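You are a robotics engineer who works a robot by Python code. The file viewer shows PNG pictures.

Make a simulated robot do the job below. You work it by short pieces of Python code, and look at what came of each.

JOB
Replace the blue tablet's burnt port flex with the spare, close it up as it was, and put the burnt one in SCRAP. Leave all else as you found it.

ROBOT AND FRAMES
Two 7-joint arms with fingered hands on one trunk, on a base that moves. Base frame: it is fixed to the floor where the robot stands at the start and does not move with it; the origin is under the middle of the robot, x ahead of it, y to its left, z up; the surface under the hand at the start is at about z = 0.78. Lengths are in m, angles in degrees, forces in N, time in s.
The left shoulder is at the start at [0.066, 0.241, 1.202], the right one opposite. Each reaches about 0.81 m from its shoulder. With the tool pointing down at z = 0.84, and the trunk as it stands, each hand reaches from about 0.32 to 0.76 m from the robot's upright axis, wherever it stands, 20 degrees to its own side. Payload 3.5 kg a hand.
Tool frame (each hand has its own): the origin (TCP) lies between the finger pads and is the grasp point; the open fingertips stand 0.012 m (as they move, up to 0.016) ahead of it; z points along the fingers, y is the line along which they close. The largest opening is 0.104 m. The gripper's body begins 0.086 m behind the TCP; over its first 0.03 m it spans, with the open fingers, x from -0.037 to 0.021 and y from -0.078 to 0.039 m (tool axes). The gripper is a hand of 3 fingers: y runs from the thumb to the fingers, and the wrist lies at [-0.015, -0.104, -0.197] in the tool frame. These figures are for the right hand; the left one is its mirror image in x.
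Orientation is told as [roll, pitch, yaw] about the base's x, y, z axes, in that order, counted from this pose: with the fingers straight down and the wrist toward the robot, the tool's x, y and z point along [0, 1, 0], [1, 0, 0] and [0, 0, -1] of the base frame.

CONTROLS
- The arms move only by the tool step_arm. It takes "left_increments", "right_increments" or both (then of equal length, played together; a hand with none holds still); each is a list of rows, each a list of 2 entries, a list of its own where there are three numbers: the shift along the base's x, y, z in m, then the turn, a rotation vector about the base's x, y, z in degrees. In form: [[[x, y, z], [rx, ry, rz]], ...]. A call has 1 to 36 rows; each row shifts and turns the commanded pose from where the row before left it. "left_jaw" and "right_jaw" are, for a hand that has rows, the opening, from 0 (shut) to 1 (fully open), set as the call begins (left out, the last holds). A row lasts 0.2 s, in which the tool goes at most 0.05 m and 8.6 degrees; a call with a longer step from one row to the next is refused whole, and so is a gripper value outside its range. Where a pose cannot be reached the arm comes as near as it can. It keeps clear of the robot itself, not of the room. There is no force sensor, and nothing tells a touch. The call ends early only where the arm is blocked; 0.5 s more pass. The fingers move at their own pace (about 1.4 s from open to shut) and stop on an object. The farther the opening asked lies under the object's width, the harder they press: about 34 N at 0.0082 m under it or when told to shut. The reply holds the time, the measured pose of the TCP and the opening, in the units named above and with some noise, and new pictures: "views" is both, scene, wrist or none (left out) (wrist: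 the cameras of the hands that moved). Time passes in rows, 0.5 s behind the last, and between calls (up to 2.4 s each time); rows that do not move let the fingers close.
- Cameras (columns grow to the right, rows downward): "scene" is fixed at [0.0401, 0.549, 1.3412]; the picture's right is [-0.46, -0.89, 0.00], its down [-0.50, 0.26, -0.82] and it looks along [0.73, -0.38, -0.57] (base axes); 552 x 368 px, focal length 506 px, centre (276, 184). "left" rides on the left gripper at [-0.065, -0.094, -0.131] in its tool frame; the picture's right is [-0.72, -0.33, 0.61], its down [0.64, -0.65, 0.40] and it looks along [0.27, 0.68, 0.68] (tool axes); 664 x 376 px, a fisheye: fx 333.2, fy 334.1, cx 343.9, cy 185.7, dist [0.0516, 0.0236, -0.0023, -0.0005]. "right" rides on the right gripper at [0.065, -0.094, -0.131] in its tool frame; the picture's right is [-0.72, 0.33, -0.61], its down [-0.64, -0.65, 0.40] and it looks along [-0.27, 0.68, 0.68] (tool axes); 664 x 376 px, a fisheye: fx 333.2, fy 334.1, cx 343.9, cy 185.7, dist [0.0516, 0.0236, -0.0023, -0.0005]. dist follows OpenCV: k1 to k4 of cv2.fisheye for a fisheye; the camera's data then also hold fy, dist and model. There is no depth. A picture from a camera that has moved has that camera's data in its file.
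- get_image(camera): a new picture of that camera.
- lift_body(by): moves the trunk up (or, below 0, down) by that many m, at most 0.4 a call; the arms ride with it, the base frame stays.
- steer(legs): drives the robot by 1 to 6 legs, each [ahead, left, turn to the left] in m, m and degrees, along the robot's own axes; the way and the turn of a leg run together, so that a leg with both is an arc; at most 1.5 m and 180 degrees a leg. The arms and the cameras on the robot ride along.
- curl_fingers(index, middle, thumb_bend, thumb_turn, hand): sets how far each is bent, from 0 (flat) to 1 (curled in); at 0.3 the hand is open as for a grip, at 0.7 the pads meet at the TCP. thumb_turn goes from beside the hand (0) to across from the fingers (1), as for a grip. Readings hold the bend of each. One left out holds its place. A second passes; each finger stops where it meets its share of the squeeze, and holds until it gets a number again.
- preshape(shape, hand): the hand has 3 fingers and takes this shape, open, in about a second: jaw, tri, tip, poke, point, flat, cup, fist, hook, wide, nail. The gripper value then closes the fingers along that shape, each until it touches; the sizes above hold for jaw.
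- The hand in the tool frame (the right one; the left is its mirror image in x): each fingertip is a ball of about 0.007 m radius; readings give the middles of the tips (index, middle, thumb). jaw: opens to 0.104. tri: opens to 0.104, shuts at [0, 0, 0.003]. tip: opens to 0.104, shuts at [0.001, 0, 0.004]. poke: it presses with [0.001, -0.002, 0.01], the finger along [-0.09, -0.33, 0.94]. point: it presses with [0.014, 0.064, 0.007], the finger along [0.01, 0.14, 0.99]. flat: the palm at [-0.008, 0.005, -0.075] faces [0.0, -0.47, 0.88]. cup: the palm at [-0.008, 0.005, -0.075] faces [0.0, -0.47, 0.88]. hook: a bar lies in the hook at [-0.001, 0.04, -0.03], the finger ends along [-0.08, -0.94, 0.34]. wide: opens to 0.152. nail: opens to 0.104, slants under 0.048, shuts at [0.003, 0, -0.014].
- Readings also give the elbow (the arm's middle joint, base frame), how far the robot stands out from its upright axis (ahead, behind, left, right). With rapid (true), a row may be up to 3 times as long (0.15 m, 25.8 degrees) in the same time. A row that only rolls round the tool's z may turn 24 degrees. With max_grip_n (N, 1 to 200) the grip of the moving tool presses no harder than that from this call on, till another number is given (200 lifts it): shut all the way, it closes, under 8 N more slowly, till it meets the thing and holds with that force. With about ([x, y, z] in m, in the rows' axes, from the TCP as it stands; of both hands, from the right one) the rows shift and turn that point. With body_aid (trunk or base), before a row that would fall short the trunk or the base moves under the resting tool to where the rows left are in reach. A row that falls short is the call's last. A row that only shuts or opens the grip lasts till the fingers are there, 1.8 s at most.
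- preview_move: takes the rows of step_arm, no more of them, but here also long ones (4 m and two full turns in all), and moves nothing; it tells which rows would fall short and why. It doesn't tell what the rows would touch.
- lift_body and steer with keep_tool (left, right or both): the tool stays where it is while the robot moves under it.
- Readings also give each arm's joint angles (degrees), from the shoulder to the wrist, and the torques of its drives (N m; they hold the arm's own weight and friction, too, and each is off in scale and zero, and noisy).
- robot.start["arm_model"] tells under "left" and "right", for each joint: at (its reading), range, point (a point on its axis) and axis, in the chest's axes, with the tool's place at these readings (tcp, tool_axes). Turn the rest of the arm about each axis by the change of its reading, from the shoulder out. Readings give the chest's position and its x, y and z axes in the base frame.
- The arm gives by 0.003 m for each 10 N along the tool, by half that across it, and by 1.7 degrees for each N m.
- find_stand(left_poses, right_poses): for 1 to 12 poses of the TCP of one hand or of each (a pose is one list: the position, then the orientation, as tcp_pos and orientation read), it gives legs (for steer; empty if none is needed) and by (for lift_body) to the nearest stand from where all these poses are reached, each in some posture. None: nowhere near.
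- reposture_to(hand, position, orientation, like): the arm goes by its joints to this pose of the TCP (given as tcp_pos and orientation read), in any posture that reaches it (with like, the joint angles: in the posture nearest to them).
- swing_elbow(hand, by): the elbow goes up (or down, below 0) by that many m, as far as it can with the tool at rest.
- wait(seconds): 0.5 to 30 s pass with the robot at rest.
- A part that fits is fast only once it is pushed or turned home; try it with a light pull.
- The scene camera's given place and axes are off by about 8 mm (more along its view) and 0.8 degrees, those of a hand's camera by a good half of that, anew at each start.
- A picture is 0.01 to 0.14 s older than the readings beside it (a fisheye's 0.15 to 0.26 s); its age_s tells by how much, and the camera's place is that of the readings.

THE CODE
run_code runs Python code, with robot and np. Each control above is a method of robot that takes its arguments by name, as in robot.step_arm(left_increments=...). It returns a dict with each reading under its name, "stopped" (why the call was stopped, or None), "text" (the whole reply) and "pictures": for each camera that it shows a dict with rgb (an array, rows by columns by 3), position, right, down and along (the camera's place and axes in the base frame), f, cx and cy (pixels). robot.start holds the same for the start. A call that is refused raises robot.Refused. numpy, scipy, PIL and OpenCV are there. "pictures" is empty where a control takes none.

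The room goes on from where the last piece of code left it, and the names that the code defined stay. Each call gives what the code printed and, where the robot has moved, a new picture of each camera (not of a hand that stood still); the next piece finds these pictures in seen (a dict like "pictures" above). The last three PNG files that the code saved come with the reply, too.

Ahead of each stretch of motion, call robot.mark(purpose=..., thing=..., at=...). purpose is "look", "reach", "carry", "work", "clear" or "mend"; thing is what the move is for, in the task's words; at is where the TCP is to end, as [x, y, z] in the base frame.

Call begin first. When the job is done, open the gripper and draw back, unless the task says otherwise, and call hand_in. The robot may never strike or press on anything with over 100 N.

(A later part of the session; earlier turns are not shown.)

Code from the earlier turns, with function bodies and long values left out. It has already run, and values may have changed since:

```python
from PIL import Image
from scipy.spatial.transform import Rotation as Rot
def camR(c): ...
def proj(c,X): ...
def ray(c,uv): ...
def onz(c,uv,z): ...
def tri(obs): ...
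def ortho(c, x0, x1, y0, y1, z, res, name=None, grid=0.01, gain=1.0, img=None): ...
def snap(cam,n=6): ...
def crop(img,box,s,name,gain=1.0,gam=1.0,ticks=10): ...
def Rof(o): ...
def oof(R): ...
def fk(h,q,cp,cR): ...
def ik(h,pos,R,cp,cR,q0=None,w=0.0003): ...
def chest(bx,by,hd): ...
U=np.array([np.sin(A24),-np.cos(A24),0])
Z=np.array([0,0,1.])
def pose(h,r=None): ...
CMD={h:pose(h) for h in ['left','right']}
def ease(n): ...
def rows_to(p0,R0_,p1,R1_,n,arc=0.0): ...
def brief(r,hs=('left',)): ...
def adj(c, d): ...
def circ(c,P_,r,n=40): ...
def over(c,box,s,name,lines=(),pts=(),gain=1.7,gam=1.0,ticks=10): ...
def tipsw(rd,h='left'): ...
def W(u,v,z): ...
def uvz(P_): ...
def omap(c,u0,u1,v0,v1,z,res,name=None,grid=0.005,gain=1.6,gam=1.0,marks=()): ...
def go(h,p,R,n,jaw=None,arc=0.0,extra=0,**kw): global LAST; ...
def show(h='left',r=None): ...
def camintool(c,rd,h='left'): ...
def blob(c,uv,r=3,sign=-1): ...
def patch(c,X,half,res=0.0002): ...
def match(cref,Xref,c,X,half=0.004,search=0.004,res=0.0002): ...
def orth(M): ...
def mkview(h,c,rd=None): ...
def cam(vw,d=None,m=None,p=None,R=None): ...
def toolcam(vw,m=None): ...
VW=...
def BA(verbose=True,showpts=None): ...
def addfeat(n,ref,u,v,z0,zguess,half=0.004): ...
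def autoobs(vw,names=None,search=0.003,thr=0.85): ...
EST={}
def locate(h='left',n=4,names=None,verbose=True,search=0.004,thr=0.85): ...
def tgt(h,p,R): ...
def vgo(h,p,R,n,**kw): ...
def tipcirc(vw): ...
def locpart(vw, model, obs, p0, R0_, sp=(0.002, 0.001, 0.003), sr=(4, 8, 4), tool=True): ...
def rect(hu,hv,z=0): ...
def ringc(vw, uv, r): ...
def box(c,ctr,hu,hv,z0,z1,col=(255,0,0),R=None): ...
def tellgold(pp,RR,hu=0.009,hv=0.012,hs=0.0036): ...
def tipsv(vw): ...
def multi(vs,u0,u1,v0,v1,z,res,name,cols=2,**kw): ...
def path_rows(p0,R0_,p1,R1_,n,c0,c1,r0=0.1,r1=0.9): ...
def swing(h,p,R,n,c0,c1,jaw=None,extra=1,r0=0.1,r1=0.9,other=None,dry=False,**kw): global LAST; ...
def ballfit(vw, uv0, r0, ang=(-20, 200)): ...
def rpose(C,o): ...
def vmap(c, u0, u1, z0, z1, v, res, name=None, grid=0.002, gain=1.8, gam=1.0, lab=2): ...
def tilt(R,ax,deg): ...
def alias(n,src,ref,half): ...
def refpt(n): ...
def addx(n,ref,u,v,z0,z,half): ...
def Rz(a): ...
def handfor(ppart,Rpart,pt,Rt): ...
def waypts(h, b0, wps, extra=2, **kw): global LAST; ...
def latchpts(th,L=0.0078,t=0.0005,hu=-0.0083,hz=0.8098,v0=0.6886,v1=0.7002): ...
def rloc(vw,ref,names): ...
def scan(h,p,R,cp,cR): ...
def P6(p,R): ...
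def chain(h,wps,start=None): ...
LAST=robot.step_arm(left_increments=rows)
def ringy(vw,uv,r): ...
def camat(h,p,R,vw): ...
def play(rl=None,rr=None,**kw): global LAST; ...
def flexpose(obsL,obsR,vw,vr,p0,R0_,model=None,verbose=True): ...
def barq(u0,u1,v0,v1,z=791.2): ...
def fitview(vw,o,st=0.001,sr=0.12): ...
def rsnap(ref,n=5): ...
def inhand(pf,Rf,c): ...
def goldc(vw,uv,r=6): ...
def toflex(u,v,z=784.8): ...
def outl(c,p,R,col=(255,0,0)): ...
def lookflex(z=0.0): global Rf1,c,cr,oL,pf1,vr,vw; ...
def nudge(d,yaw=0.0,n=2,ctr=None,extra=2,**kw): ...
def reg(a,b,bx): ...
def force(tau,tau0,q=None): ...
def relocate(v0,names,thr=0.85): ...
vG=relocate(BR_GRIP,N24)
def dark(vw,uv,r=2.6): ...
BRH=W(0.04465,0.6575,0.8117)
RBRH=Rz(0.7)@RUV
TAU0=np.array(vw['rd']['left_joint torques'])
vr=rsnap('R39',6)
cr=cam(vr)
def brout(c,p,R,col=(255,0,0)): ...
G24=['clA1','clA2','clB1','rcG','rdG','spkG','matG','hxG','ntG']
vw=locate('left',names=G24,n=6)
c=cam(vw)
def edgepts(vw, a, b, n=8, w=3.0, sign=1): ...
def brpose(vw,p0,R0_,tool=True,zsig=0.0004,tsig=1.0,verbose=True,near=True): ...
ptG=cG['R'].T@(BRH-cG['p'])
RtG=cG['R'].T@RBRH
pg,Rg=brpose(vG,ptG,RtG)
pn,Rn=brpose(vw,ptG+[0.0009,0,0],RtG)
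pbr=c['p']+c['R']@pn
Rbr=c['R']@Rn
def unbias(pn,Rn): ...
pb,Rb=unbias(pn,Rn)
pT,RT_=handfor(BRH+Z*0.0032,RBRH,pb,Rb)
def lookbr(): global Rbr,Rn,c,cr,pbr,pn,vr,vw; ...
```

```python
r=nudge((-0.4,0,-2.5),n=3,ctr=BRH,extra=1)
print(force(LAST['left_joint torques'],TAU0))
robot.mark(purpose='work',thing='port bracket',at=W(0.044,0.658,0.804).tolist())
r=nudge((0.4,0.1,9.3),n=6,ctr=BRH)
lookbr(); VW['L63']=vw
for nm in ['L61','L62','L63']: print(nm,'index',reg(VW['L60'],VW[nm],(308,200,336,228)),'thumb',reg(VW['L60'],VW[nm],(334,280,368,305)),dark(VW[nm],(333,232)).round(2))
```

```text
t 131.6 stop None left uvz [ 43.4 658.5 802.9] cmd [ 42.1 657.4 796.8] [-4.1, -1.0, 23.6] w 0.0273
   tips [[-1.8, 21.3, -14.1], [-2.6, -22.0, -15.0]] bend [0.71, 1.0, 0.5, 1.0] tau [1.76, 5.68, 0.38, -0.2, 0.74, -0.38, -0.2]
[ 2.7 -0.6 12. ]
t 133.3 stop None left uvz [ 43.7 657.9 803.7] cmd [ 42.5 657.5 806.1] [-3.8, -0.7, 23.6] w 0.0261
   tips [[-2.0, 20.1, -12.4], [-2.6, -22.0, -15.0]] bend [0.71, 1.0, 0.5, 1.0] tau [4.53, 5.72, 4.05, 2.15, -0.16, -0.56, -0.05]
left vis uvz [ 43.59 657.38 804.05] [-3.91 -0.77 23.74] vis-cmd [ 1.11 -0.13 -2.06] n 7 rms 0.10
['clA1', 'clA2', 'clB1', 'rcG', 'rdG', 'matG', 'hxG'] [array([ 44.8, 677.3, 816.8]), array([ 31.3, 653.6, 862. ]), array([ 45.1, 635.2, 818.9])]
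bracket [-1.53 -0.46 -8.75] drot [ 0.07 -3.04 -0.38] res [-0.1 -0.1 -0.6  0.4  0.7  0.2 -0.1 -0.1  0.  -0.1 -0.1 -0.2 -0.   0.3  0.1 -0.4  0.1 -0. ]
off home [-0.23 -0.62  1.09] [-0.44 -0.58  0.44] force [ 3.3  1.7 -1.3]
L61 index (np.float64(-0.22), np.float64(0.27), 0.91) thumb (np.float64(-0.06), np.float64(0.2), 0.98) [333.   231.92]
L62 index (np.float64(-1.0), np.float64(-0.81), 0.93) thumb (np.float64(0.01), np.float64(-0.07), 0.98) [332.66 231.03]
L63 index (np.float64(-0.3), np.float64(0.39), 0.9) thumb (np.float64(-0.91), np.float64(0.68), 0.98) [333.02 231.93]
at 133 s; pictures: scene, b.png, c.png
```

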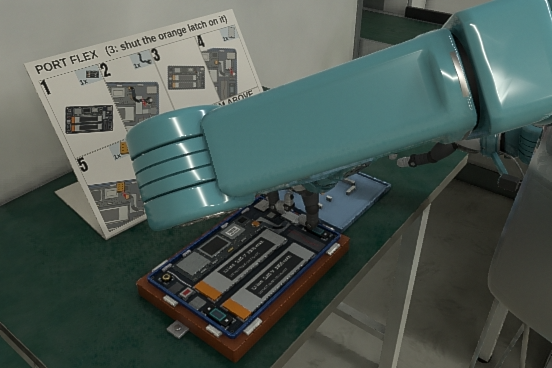

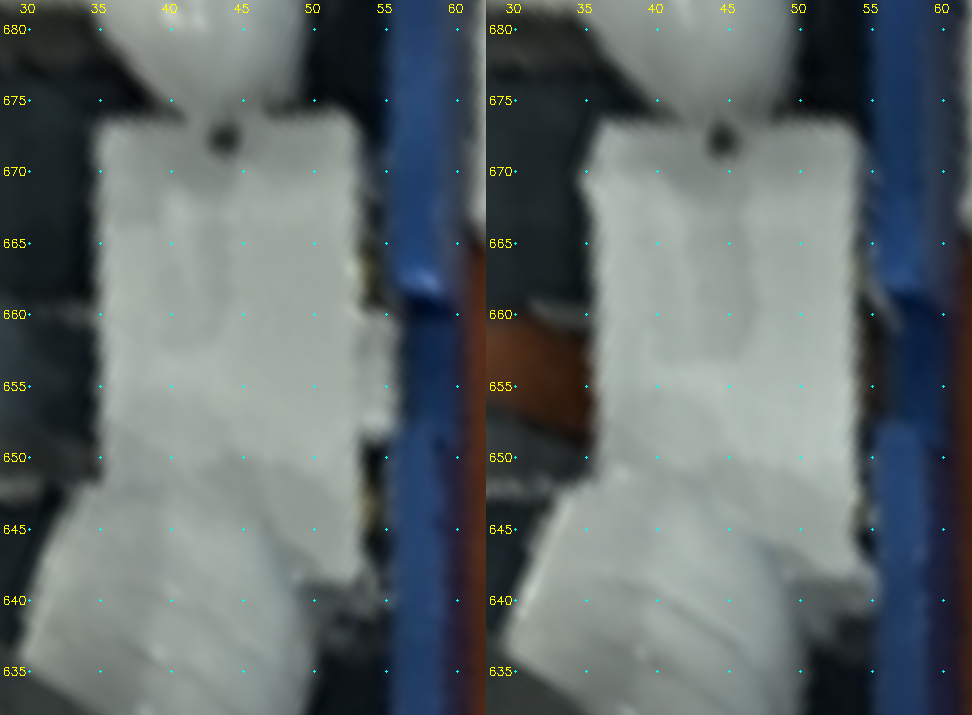

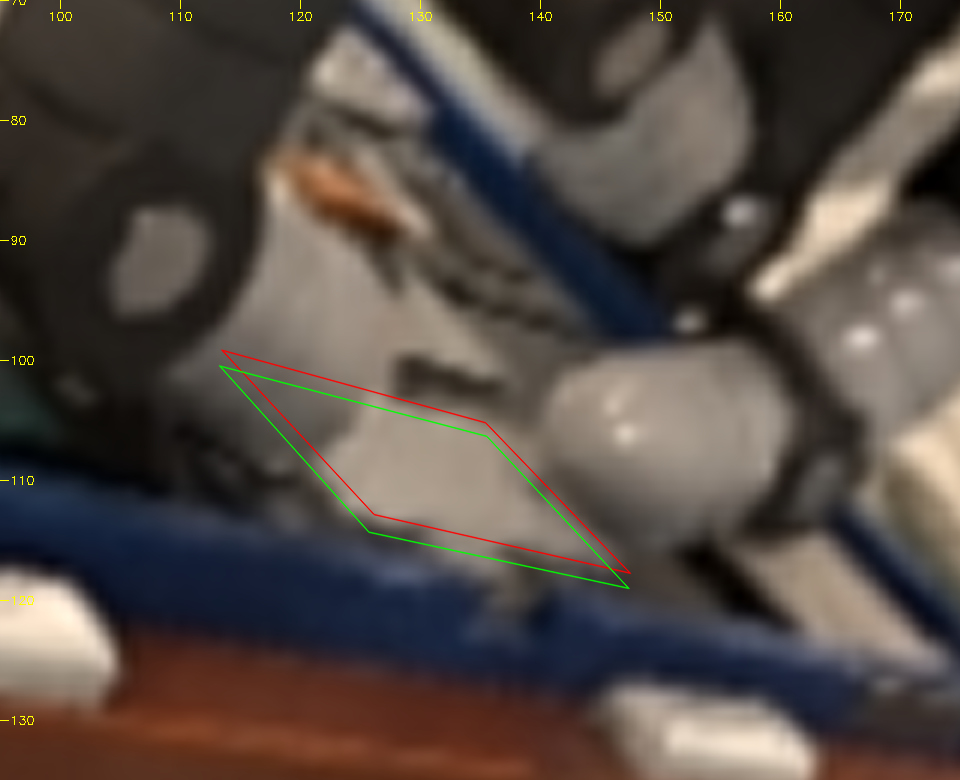

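```python
robot.mark(purpose='carry',thing='port bracket',at=W(0.0438,0.658,0.803).tolist())
r=nudge((0.3,0.3,-4.0),n=3,ctr=BRH,extra=1)
print(force(LAST['left_joint torques'],TAU0))
robot.mark(purpose='clear',thing='port bracket',at=W(0.0438,0.658,0.804).tolist())
r=nudge((0,0,2.6),n=3,jaw=0.33,ctr=BRH,extra=1)
vw=locate('left',names=G24,n=6); c=cam(vw); print(list(vw['obs']),tipsv(vw)); VW['L64']=vw
print(force(vw['rd']['left_joint torques'],TAU0))
q=dark(vw,proj(c,BRH+RBRH@[0,0.0145,0])[0]); print('hole on z=811.7',(uvz(onz(c,q,0.8117))*1000).round(2))
vr=rsnap('R39',6); cr=cam(vr)
A=[omap(cam(v_),0.028,0.062,0.632,0.682,0.8117,0.00007,None,gain=1.8) for v_ in (vw,vG)]
Image.fromarray(np.hstack(A)).save('b.png')
over(cr,(95,70,175,135),12,'c.png',gain=1.6,lines=brout(cr,BRH,RBRH,(0,255,0)));
```

```text
t 134.2 stop None left uvz [ 43.7 658.2 803.2] cmd [ 42.8 657.8 802.1] [-4.0, -0.8, 23.6] w 0.0262
   tips [[-2.0, 20.1, -12.4], [-1.0, -21.9, -14.7]] bend [0.71, 1.0, 0.5, 1.0] tau [3.94, 4.91, 3.22, 1.4, 0.13, -0.31, -0.09]
[2.  0.7 3.4]
t 135.8 stop None left uvz [ 41.5 658.  804.6] cmd [ 42.8 657.8 804.7] [-3.9, -0.7, 23.6] w 0.0365
   tips [[-1.9, 24.6, -13.8], [-1.2, -26.4, -15.1]] bend [0.68, 1.0, 0.44, 1.0] tau [4.9, 3.46, 4.44, 1.85, -0.32, 0.23, 0.05]
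left vis uvz [ 43.2  657.85 803.13] [-3.92 -0.65 23.65] vis-cmd [ 0.41  0.04 -1.58] n 7 rms 0.13
['clA1', 'clA2', 'clB1', 'rcG', 'rdG', 'matG', 'hxG'] [array([ 44.3, 682.3, 817.3]), array([ 30.9, 654.2, 861.1]), array([ 43.2, 631.3, 818. ])]
[-1.3 -0.8  3.1]
hole on z=811.7 [ 44.78 671.78 811.7 ]
at 136 s; pictures: scene, left, b.png, c.png
```

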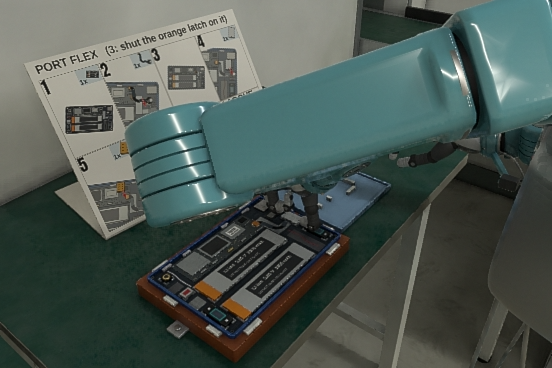

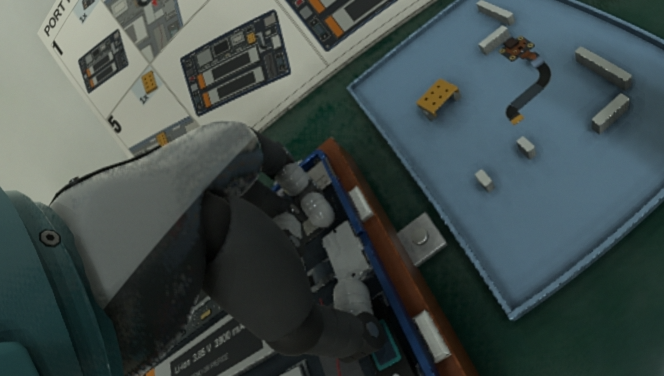

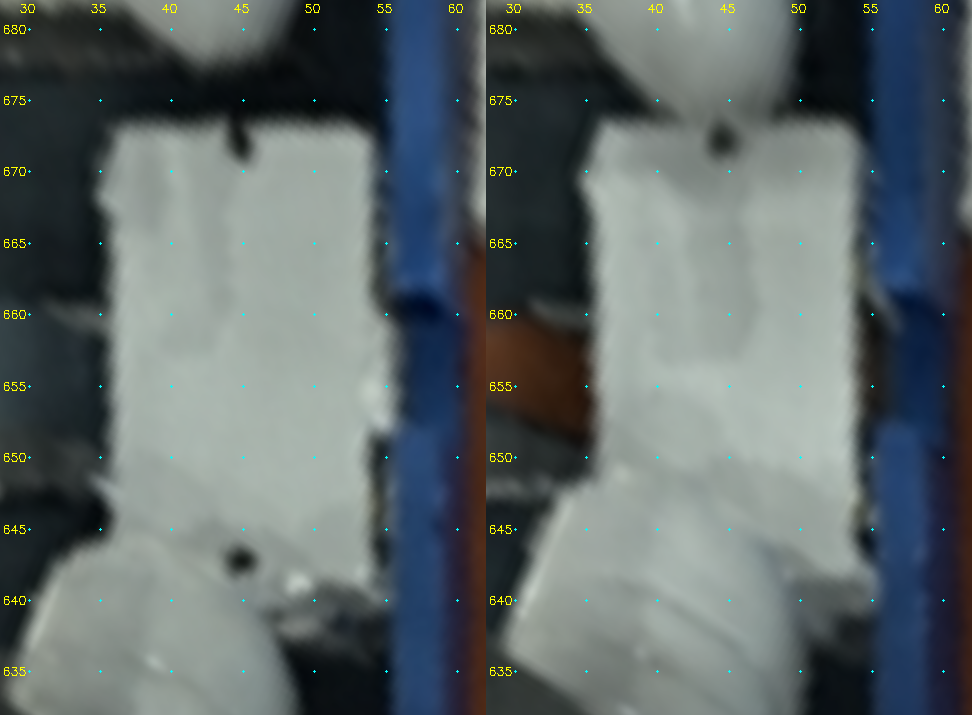

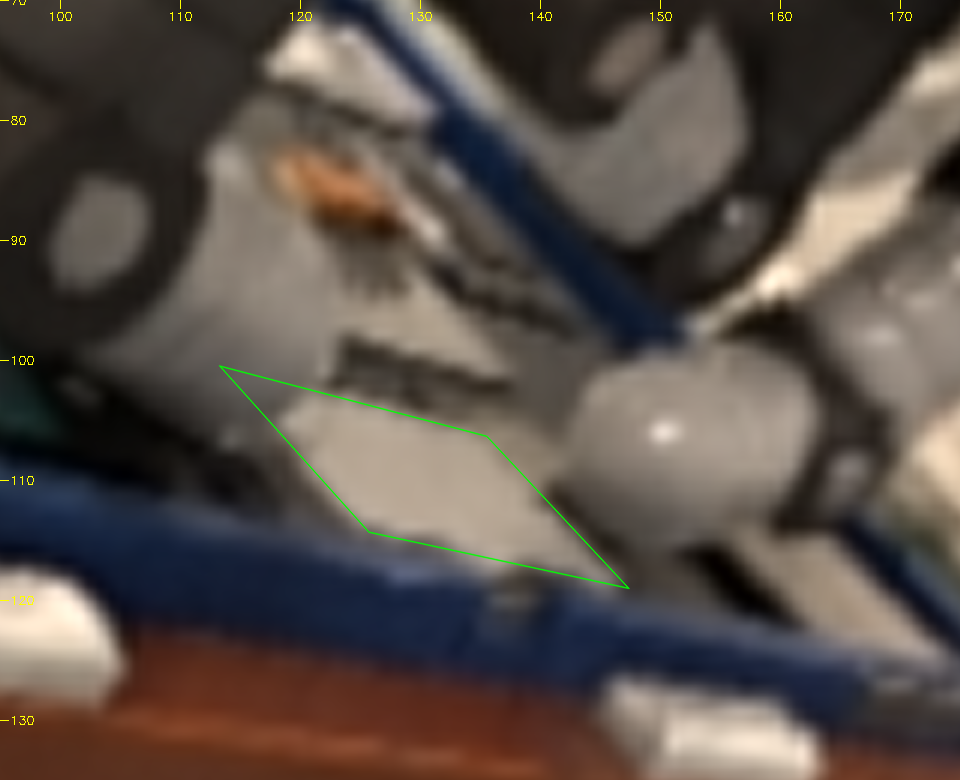

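```python
Rlev=Rof([0.1,-0.8,23.8])
robot.mark(purpose='reach',thing='port bracket',at=W(0.0427,0.6581,0.8048).tolist())
r=vgo('left',W(0.0427,0.6581,0.8095),Rlev,3)
r=go('left',CMD['left'][0]-Z*0.001,CMD['left'][1],1,jaw=0.10,extra=1)
robot.mark(purpose='work',thing='port bracket',at=W(0.0427,0.6581,0.8035).tolist())
r=go('left',CMD['left'][0]-Z*0.015-U*0.0003,CMD['left'][1],7,extra=2)
vw=locate('left',names=G24,n=6); c=cam(vw); print(list(vw['obs']),tipsv(vw)); VW['L65']=vw
print(force(vw['rd']['left_joint torques'],TAU0))
vr=rsnap('R39',6); cr=cam(vr)
A=[omap(cam(v_),0.028,0.062,0.632,0.682,0.8117,0.00007,None,gain=1.8) for v_ in (vw,vG)]
Image.fromarray(np.hstack(A)).save('b.png')
over(cr,(95,70,175,135),12,'c.png',gain=1.6,lines=brout(cr,BRH,RBRH,(0,255,0)));
```

```text
t 136.8 stop None left uvz [ 43.2 657.6 811. ] cmd [ 42.3 658.1 811.1] [0.2, -0.8, 23.8] w 0.0348
   tips [[-1.9, 24.6, -13.8], [-1.6, -25.2, -14.8]] bend [0.68, 0.94, 0.47, 1.0] tau [5.59, 3.37, 5.34, 1.84, -0.36, -0.27, -0.04]
t 137.7 stop None left uvz [ 42.7 657.4 808.8] cmd [ 42.3 658.1 810.1] [0.0, -0.6, 23.8] w 0.0171
   tips [[-2.9, 14.4, -12.7], [-1.9, -18.7, -15.4]] bend [0.73, 0.93, 0.5, 1.0] tau [5.39, 4.06, 5.21, 1.95, -0.43, -0.09, 0.01]
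t 140.2 stop None left uvz [ 43.9 658.5 804.9] cmd [ 42.  658.1 795.1] [-0.5, -1.3, 23.9] w 0.0118
   tips [[-2.7, 12.4, -14.4], [-1.5, -13.0, -15.8]] bend [0.74, 0.93, 0.5, 1.0] tau [1.49, 2.84, -0.14, -0.54, 0.91, 0.98, -0.09]
left vis uvz [ 44.38 658.47 803.41] [-0.52 -1.42 23.91] vis-cmd [2.39 0.41 8.33] n 7 rms 0.20
['clA1', 'clA2', 'clB1', 'rcG', 'rdG', 'matG', 'hxG'] [array([ 47. , 670.5, 818.1]), array([ 35.1, 653.1, 850. ]), array([ 45.7, 645.1, 818.9])]
[-2.8 -3.1 20. ]
at 140 s; pictures: scene, left, b.png, c.png
```

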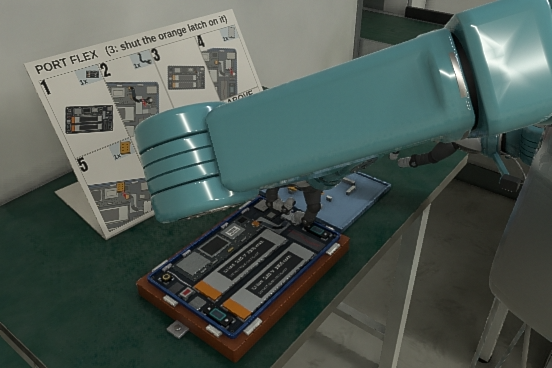

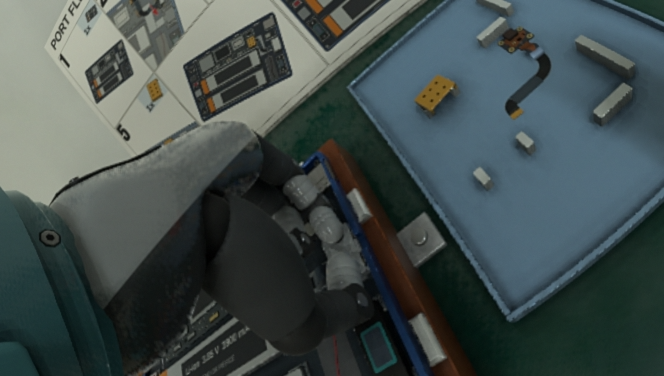

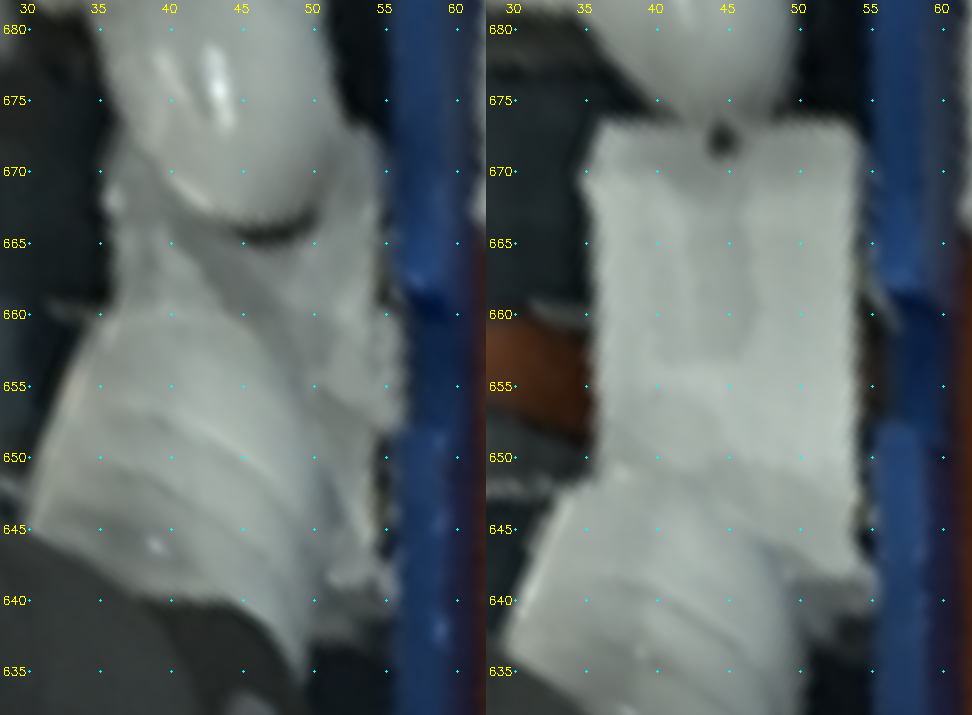

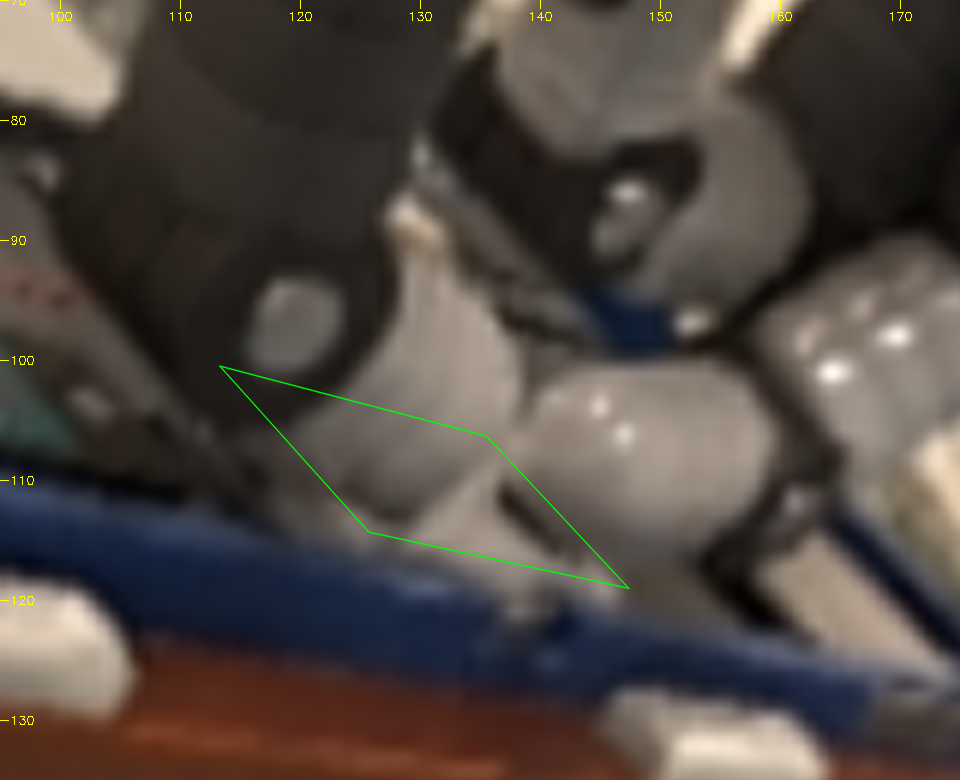

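```python
robot.mark(purpose='reach',thing='port bracket',at=W(0.0428,0.6583,0.8034).tolist())
Rc=CMD['left'][1]
r=go('left',W(0.0421,0.6581,0.8095),Rc,5)
r=go('left',W(0.0421,0.6581,0.8093),Rc,1,jaw=0.335,extra=1)
r=go('left',W(0.0421,0.6581,0.8048),Rc,3,extra=1)
r=go('left',*CMD['left'],1,jaw=0.0,max_grip_n=10)
vw=locate('left',names=G24,n=6); c=cam(vw); print(list(vw['obs']),tipsv(vw)); VW['L66']=vw
TAU1=np.array(vw['rd']['left_joint torques']); print(force(TAU1,TAU0))
q=dark(vw,proj(c,BRH+RBRH@[0,0.0145,0])[0]); print('hole',q,(uvz(onz(c,q,0.8117))*1000).round(2))
A=[omap(cam(v_),0.028,0.062,0.632,0.682,0.8117,0.00007,None,gain=1.8) for v_ in (vw,vG)]
Image.fromarray(np.hstack(A)).save('b.png')
```

```text
t 141.7 stop None left uvz [ 43.  658.3 808.2] cmd [ 42.1 658.1 809.5] [0.1, -0.9, 23.8] w 0.0126
   tips [[-3.4, 15.0, -12.0], [-3.4, -14.1, -14.8]] bend [0.73, 0.93, 0.5, 1.0] tau [5.72, 4.55, 5.22, 2.3, -0.4, -0.13, 0.01]
t 142.7 stop None left uvz [ 42.8 658.4 808.3] cmd [ 42.1 658.1 809.3] [0.1, -0.7, 23.8] w 0.0349
   tips [[-2.3, 24.0, -14.0], [-1.9, -24.8, -15.1]] bend [0.68, 0.93, 0.48, 1.0] tau [5.36, 3.6, 5.15, 2.19, -0.45, -0.05, 0.04]
t 143.6 stop None left uvz [ 41.9 658.4 803.2] cmd [ 42.1 658.1 804.8] [0.1, -0.7, 23.8] w 0.0347
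   tips [[-2.3, 24.0, -14.0], [-1.9, -24.8, -15.1]] bend [0.68, 0.93, 0.48, 1.0] tau [5.13, 3.45, 5.1, 1.91, -0.52, -0.09, 0.07]
t 145.0 stop None left uvz [ 42.6 657.7 804.4] cmd [ 42.1 658.1 804.8] [0.1, -0.7, 23.8] w 0.026
   tips [[-1.7, 20.4, -13.2], [-2.0, -21.8, -14.8]] bend [0.71, 0.97, 0.5, 1.0] tau [5.19, 4.32, 4.9, 2.26, -0.24, -0.09, 0.01]
left vis uvz [ 43.25 658.01 803.71] [-0.06 -0.69 23.82] vis-cmd [ 1.15 -0.09 -1.09] n 7 rms 0.17
['clA1', 'clA2', 'clB1', 'rcG', 'rdG', 'matG', 'hxG'] [array([ 45. , 678.2, 817.2]), array([ 34.4, 654.1, 857.1]), array([ 45.2, 636. , 818.2])]
[ 0.7  0.9 -0.6]
hole [334.2557 232.2468] [ 44.69 671.8  811.7 ]
at 145 s; pictures: scene, left, b.png
```

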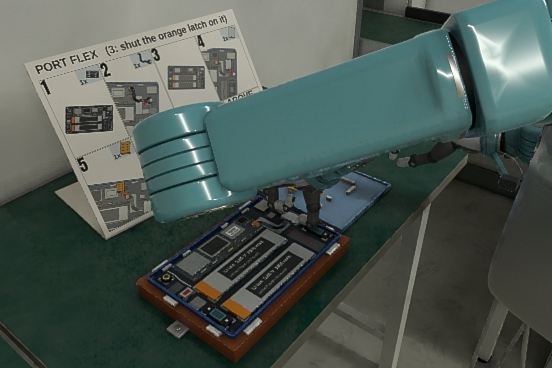

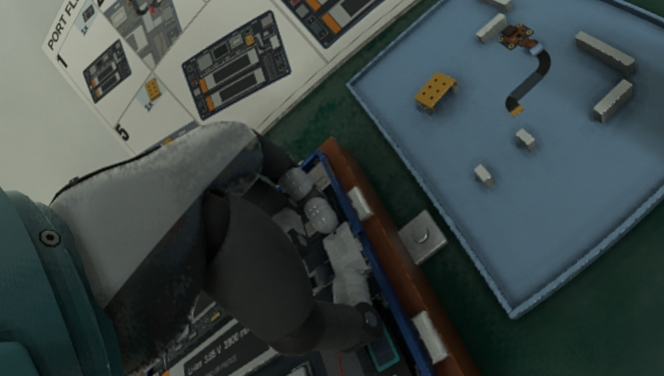

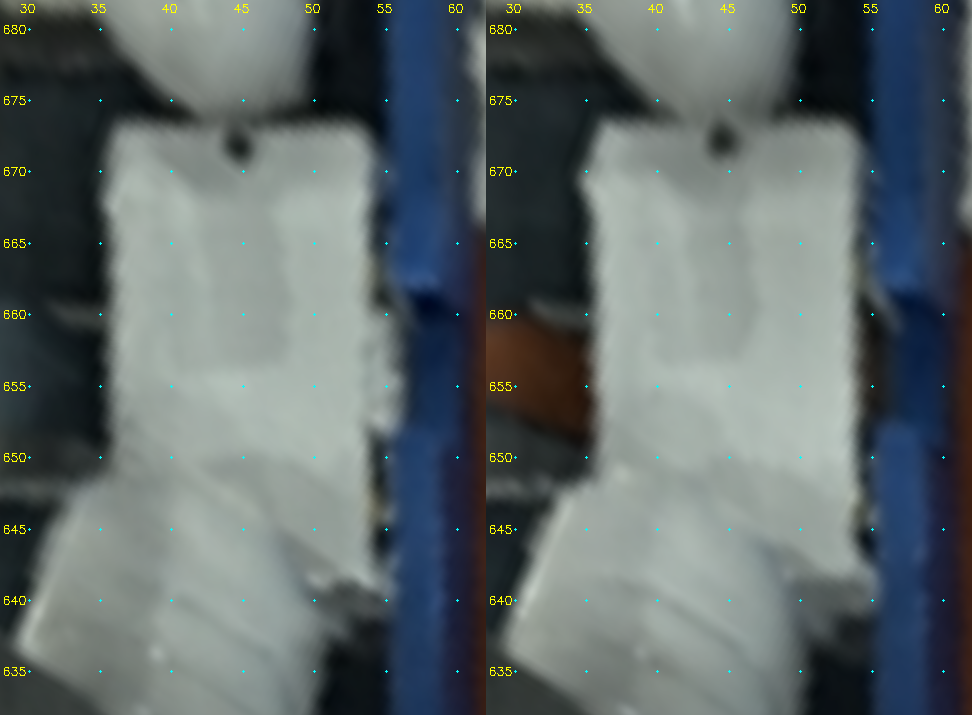

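```python
robot.mark(purpose='work',thing='port bracket',at=W(0.0432,0.658,0.805).tolist())
r=go('left',CMD['left'][0]+Z*0.0022,CMD['left'][1],3,extra=2)
vw=locate('left',names=G24,n=6); c=cam(vw); print(list(vw['obs']),tipsv(vw)); VW['L67']=vw
print(force(vw['rd']['left_joint torques'],TAU0))
q=dark(vw,proj(c,BRH+RBRH@[0,0.0145,0])[0]); print('hole',q,(uvz(onz(c,q,0.8117))*1000).round(2))
print('index',reg(VW['L66'],vw,(308,200,336,228)),'thumb',reg(VW['L66'],vw,(334,280,368,305)))
A=[omap(cam(v_),0.028,0.062,0.632,0.682,0.8117,0.00007,None,gain=1.8) for v_ in (vw,VW['L66'])]
Image.fromarray(np.hstack(A)).save('b.png')
vr=rsnap('R39',6); cr=cam(vr)
over(cr,(95,70,175,135),12,'c.png',gain=1.6,lines=brout(cr,BRH,RBRH,(0,255,0)));
```

```text
t 146.1 stop None left uvz [ 42.2 658.3 805.2] cmd [ 42.1 658.1 807. ] [0.1, -0.7, 23.8] w 0.026
   tips [[-1.7, 20.4, -13.2], [-2.0, -21.8, -14.8]] bend [0.71, 1.0, 0.5, 1.0] tau [5.32, 3.33, 5.18, 1.9, -0.46, -0.02, 0.05]
left vis uvz [ 42.97 657.84 804.95] [ 0.04 -0.71 23.85] vis-cmd [ 0.87 -0.26 -2.05] n 7 rms 0.18
['clA1', 'clA2', 'clB1', 'rcG', 'rdG', 'matG', 'hxG'] [array([ 44.7, 678.1, 818.4]), array([ 33.7, 654.3, 862.9]), array([ 44.9, 635.8, 819.5])]
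[-0.7 -0.8  1. ]
hole [334.0797 231.7428] [ 43.78 673.05 811.7 ]
index (np.float64(0.13), np.float64(-0.02), 0.99) thumb (np.float64(1.34), np.float64(-1.27), 0.97)
at 146 s; pictures: scene, b.png, c.png
```

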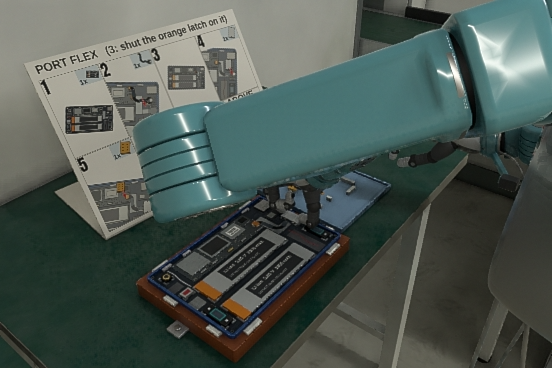

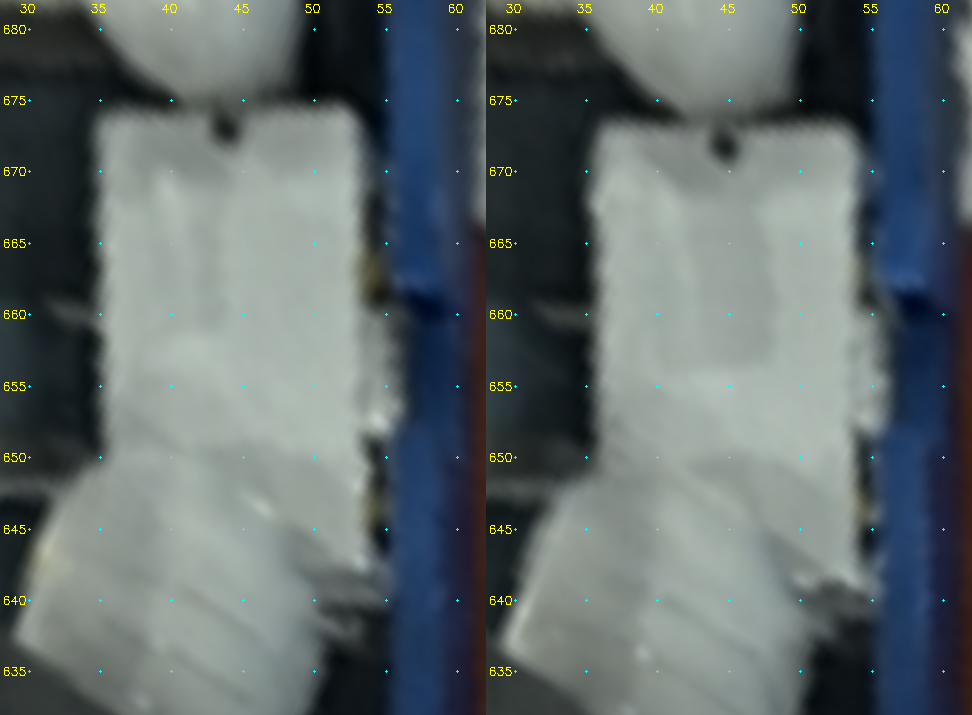

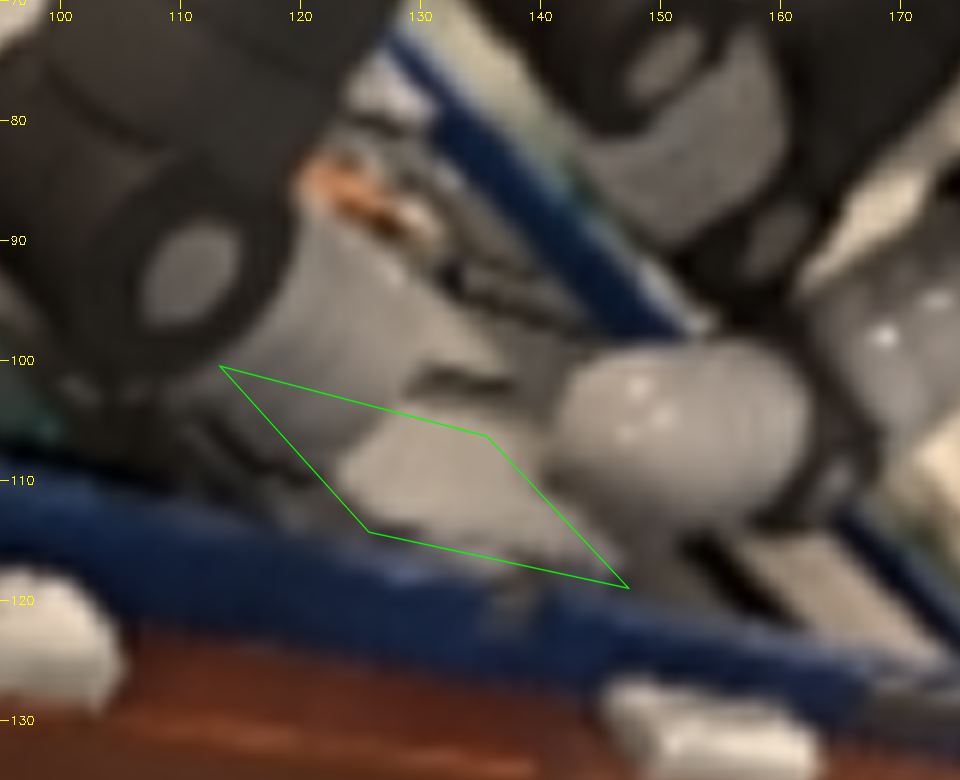

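```python
p,R=CMD['left']
robot.mark(purpose='work',thing='port bracket',at=W(0.0432,0.658,0.8045).tolist())
rows=rows_to(p,R,p+Z*0.011,R,4)+rows_to(p+Z*0.011,R,p+W(0.0002,0.0001,-0.0014),R,6)+[[[0,0,0],[0,0,0]]]*2
r=play(rows)
def lookbr2(ref='L66'):
    global vw,c
    vw=locate('left',names=G24,n=8); c=cam(vw)
    q=dark(vw,proj(c,BRH+RBRH@[0,0.0145,0])[0]); print('hole px',q.round(2),'on 811.7',(uvz(onz(c,q,0.8117))*1000).round(2),'force',force(vw['rd']['left_joint torques'],TAU0))
    A=[omap(cam(v_),0.028,0.062,0.632,0.682,0.8117,0.00007,None,gain=1.8) for v_ in (vw,VW[ref])]
    Image.fromarray(np.hstack(A)).save('b.png')
lookbr2(); VW['L68']=vw
```

```text
t 148.6 stop None left uvz [ 42.2 658.3 804.3] cmd [ 42.3 658.2 805.6] [0.0, -0.7, 23.8] w 0.0261
   tips [[-3.1, 19.9, -13.3], [-2.0, -21.8, -14.8]] bend [0.71, 1.0, 0.5, 1.0] tau [5.15, 3.53, 4.86, 1.92, -0.43, -0.02, 0.06]
left vis uvz [ 43.39 658.15 804.26] [-0.11 -0.74 23.83] vis-cmd [ 1.09 -0.05 -1.34] n 7 rms 0.17
hole px [333.89 231.69] on 811.7 [ 44.46 672.89 811.7 ] force [-0.6 -0.7  1.5]
at 149 s; pictures: scene, b.png
```

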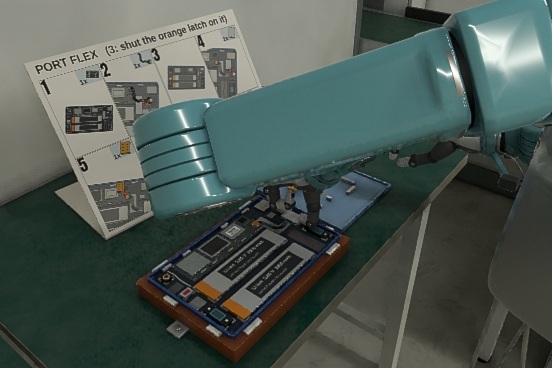

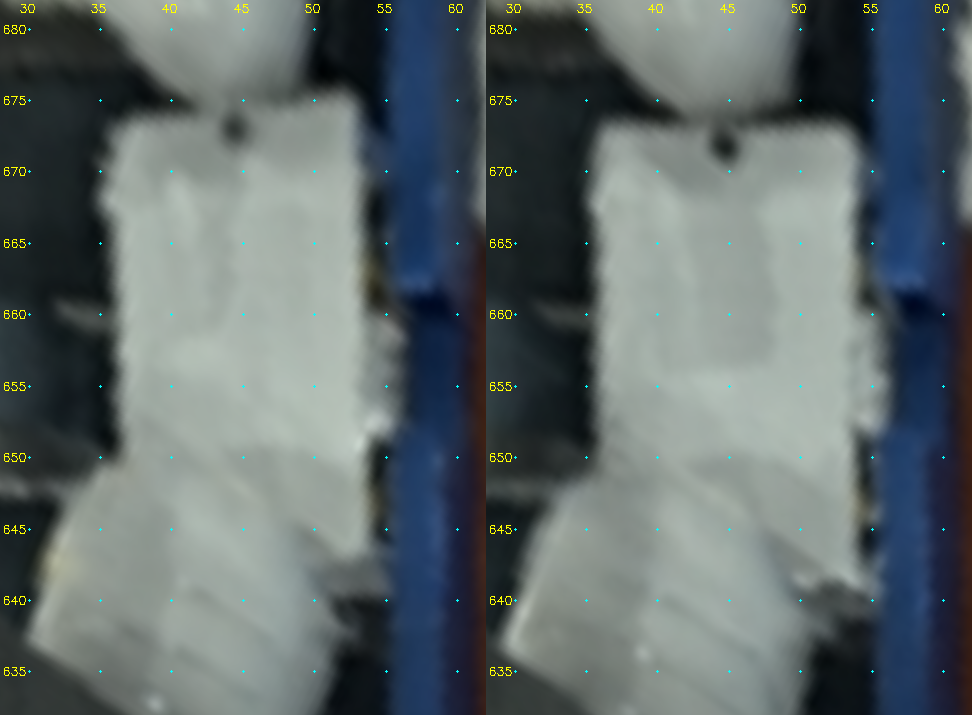

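```python
ptn=c['R'].T@(BRH+Z*0.001-c['p'])
for k in ('L67','L68'):
    cc=cam(VW[k]); p_,R_=brpose(VW[k],np.array([-0.0015,-0.0003,-0.0083]),tilt(np.eye(3),[0,1,0],-5 if k=='L68' else 0)@RtG,tsig=5.0); pb,Rb=unbias(p_,R_)
    print(k,'off home',(uvz(cc['p']+cc['R']@pb-BRH)*1000).round(2),uvz(np.degrees(Rot.from_matrix(cc['R']@Rb@RBRH.T).as_rotvec())).round(2))
pn,Rn=p_,R_
robot.mark(purpose='work',thing='port bracket',at=W(0.0428,0.658,0.8033).tolist())
r=nudge((-0.9,-0.1,-1.0),n=2,ctr=BRH)
lookbr2(); VW['L69']=vw
```

```text
bracket [-1.98 -0.64 -8.25] drot [-0.17  0.32 -0.26] res [-0.2 -0.3  0.1  0.5  0.6  0.5 -0.6 -0.4 -0.1 -0.1  0.1 -0.2  0.   0.3  0.2  0.1  0.4  0.2]
L67 off home [ 0.19 -0.34  1.42] [-0.06 -0.97  0.54]
bracket [-1.83 -0.1  -8.3 ] drot [ 1.18  1.04 -1.47] res [ 0.1 -0.1  0.   0.2  0.4 -1.1  0.  -0.   1.2  0.  -0.2 -0.1  0.1  0.5  0.2 -0.4 -0.2  0.2]
L68 off home [0.45 0.51 0.78] [-1.34 -5.41  1.72]
t 149.5 stop None left uvz [ 41.9 658.3 803.6] cmd [ 41.4 658.1 804.6] [0.1, -0.7, 23.8] w 0.0261
   tips [[-3.1, 19.9, -13.3], [-2.0, -21.8, -14.8]] bend [0.71, 1.0, 0.5, 1.0] tau [4.79, 4.44, 4.22, 1.33, -0.35, -0.82, -0.02]
left vis uvz [ 42.53 657.89 804.15] [ 0.02 -0.71 23.86] vis-cmd [ 1.13 -0.21 -0.45] n 7 rms 0.14
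hole px [334.78 231.02] on 811.7 [ 44.33 672.5  811.7 ] force [ 2.1 -0.8  1.3]
at 150 s; pictures: scene, b.png
```

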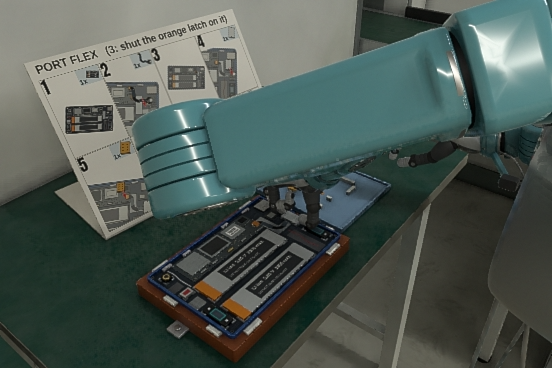

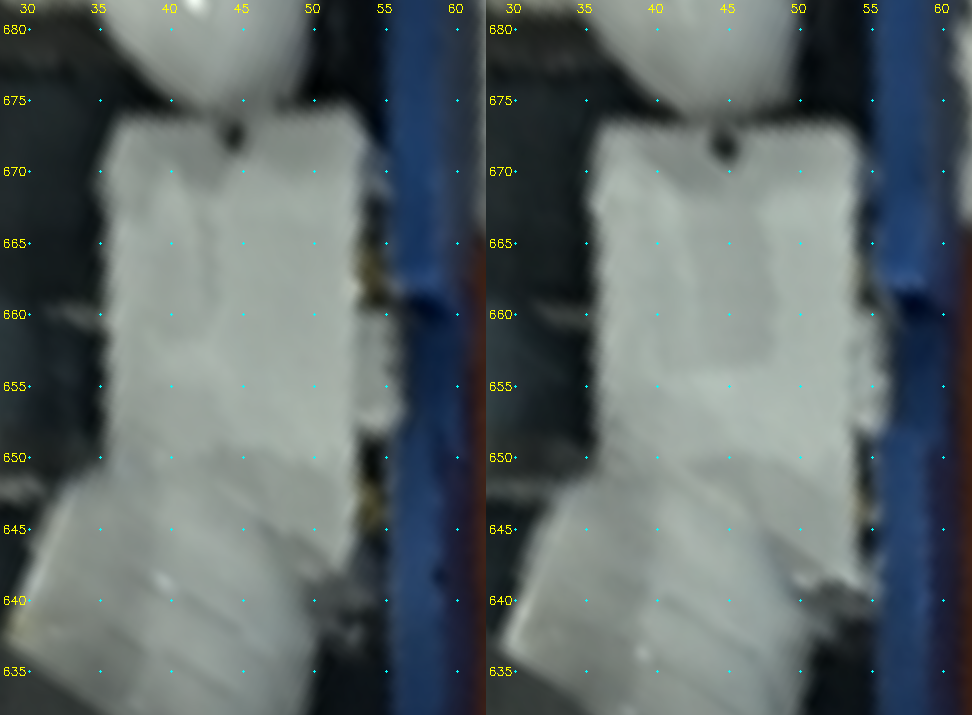

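```python
r=nudge((0.3,-0.1,-3.2),n=3,ctr=BRH)
lookbr2(); VW['L70']=vw
```

```text
t 150.6 stop None left uvz [ 42.5 658.2 804.6] cmd [ 41.7 658.  801.4] [0.1, -0.9, 23.9] w 0.0267
   tips [[-3.2, 20.8, -13.7], [-2.0, -21.8, -14.8]] bend [0.71, 1.0, 0.5, 1.0] tau [3.78, 4.25, 2.88, 1.13, 0.08, 0.17, -0.01]
left vis uvz [ 42.78 657.86 802.95] [-0.02 -0.92 23.89] vis-cmd [ 1.08 -0.14  1.55] n 7 rms 0.16
hole px [334.2  230.96] on 811.7 [ 44.85 671.74 811.7 ] force [-0.1 -1.   7.1]
at 151 s; pictures: scene, b.png
```

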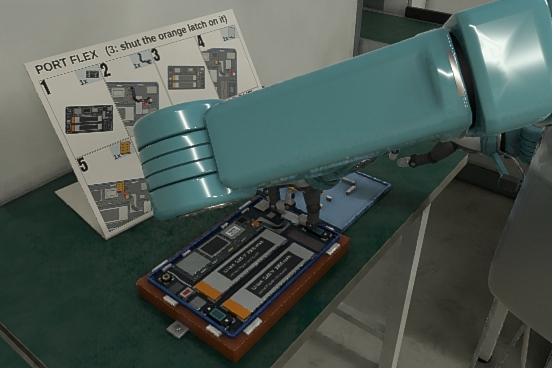

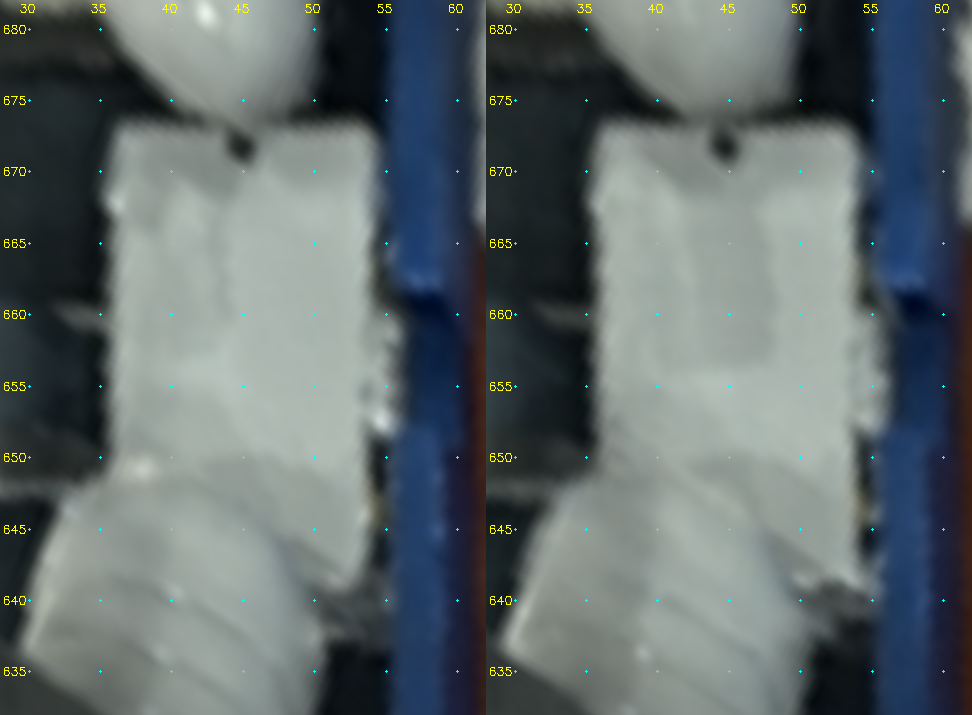

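```python
r=nudge((0.0,0.0,-4.5),n=4,ctr=BRH,extra=1)
print(force(LAST['left_joint torques'],TAU0))
p,R=CMD['left']
r=go('left',W(0.0419,0.6580,0.8048),R,5)
r=go('left',W(0.0419,0.6580,0.8060),R,3,extra=2)
lookbr2(); VW['L71']=vw
print('index',reg(VW['L67'],vw,(308,200,336,228)),'thumb',reg(VW['L67'],vw,(334,280,368,305)))
```

```text
t 152.1 stop None left uvz [ 41.6 658.1 802.4] cmd [ 41.7 658.  796.9] [0.0, -1.0, 23.9] w 0.0281
   tips [[-3.2, 20.8, -13.7], [-2.0, -21.8, -14.8]] bend [0.71, 1.0, 0.5, 1.0] tau [1.89, 3.8, 0.94, 0.53, 0.5, 0.51, -0.04]
[-1.2 -1.6 13.8]
t 153.2 stop None left uvz [ 41.9 657.6 802.5] cmd [ 41.9 658.  804.8] [0.1, -0.6, 23.7] w 0.0265
   tips [[-3.2, 20.8, -13.7], [-2.0, -21.8, -14.8]] bend [0.71, 1.0, 0.5, 1.0] tau [5.3, 4.72, 4.67, 2.32, -0.15, -0.44, -0.08]
t 154.4 stop None left uvz [ 42.3 657.4 806.2] cmd [ 41.9 658.  806. ] [0.1, -0.6, 23.7] w 0.0259
   tips [[-3.2, 20.8, -13.7], [-2.4, -21.7, -14.3]] bend [0.71, 1.0, 0.5, 1.0] tau [5.41, 4.36, 4.91, 2.18, -0.46, -0.19, 0.04]
left vis uvz [ 42.68 658.22 803.46] [ 0.03 -0.62 23.85] vis-cmd [ 0.78  0.22 -2.54] n 7 rms 0.13
hole px [334.89 231.56] on 811.7 [ 44.79 671.88 811.7 ] force [ 0.6  0.  -0.6]
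index (np.float64(1.05), np.float64(-1.08), 0.98) thumb (np.float64(-0.29), np.float64(0.97), 0.98)
at 154 s; pictures: scene, b.png
```

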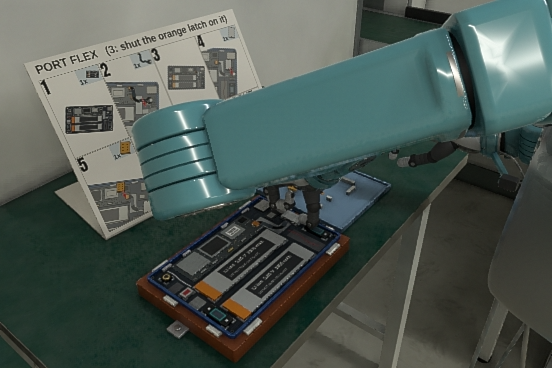

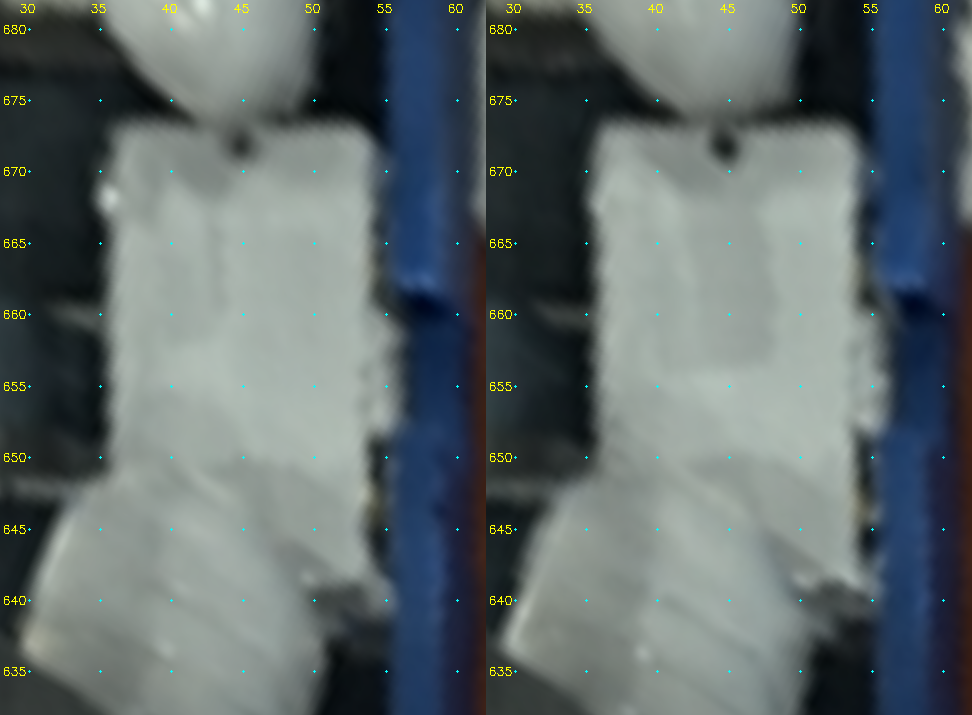

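```python
r=go('left',W(0.0420,0.6579,0.8067),CMD['left'][1],2,extra=2)
lookbr2('L71'); VW['L72']=vw
print('index',reg(VW['L71'],vw,(308,200,336,228)),'thumb',reg(VW['L71'],vw,(334,280,368,305)),'plate',reg(VW['L71'],vw,(326,226,352,246)),'corner',reg(VW['L71'],vw,(352,255,372,275)))
```

```text
t 155.3 stop None left uvz [ 42.3 657.6 806.1] cmd [ 42.  657.9 806.7] [0.1, -0.6, 23.7] w 0.0259
   tips [[-3.2, 20.8, -13.7], [-2.4, -21.7, -14.3]] bend [0.71, 1.0, 0.5, 1.0] tau [5.42, 3.61, 4.97, 2.31, -0.43, 0.04, 0.02]
left vis uvz [ 42.56 658.04 804.57] [ 0.04 -0.69 23.85] vis-cmd [ 0.56  0.14 -2.13] n 7 rms 0.13
hole px [334.77 231.06] on 811.7 [ 44.13 672.99 811.7 ] force [-0.2  0.2 -0.1]
index (np.float64(0.15), np.float64(-0.05), 0.98) thumb (np.float64(1.45), np.float64(-0.94), 0.98) plate (np.float64(-0.27), np.float64(-0.12), 0.96) corner (np.float64(1.05), np.float64(-0.75), 0.93)
at 155 s; pictures: scene, b.png
```

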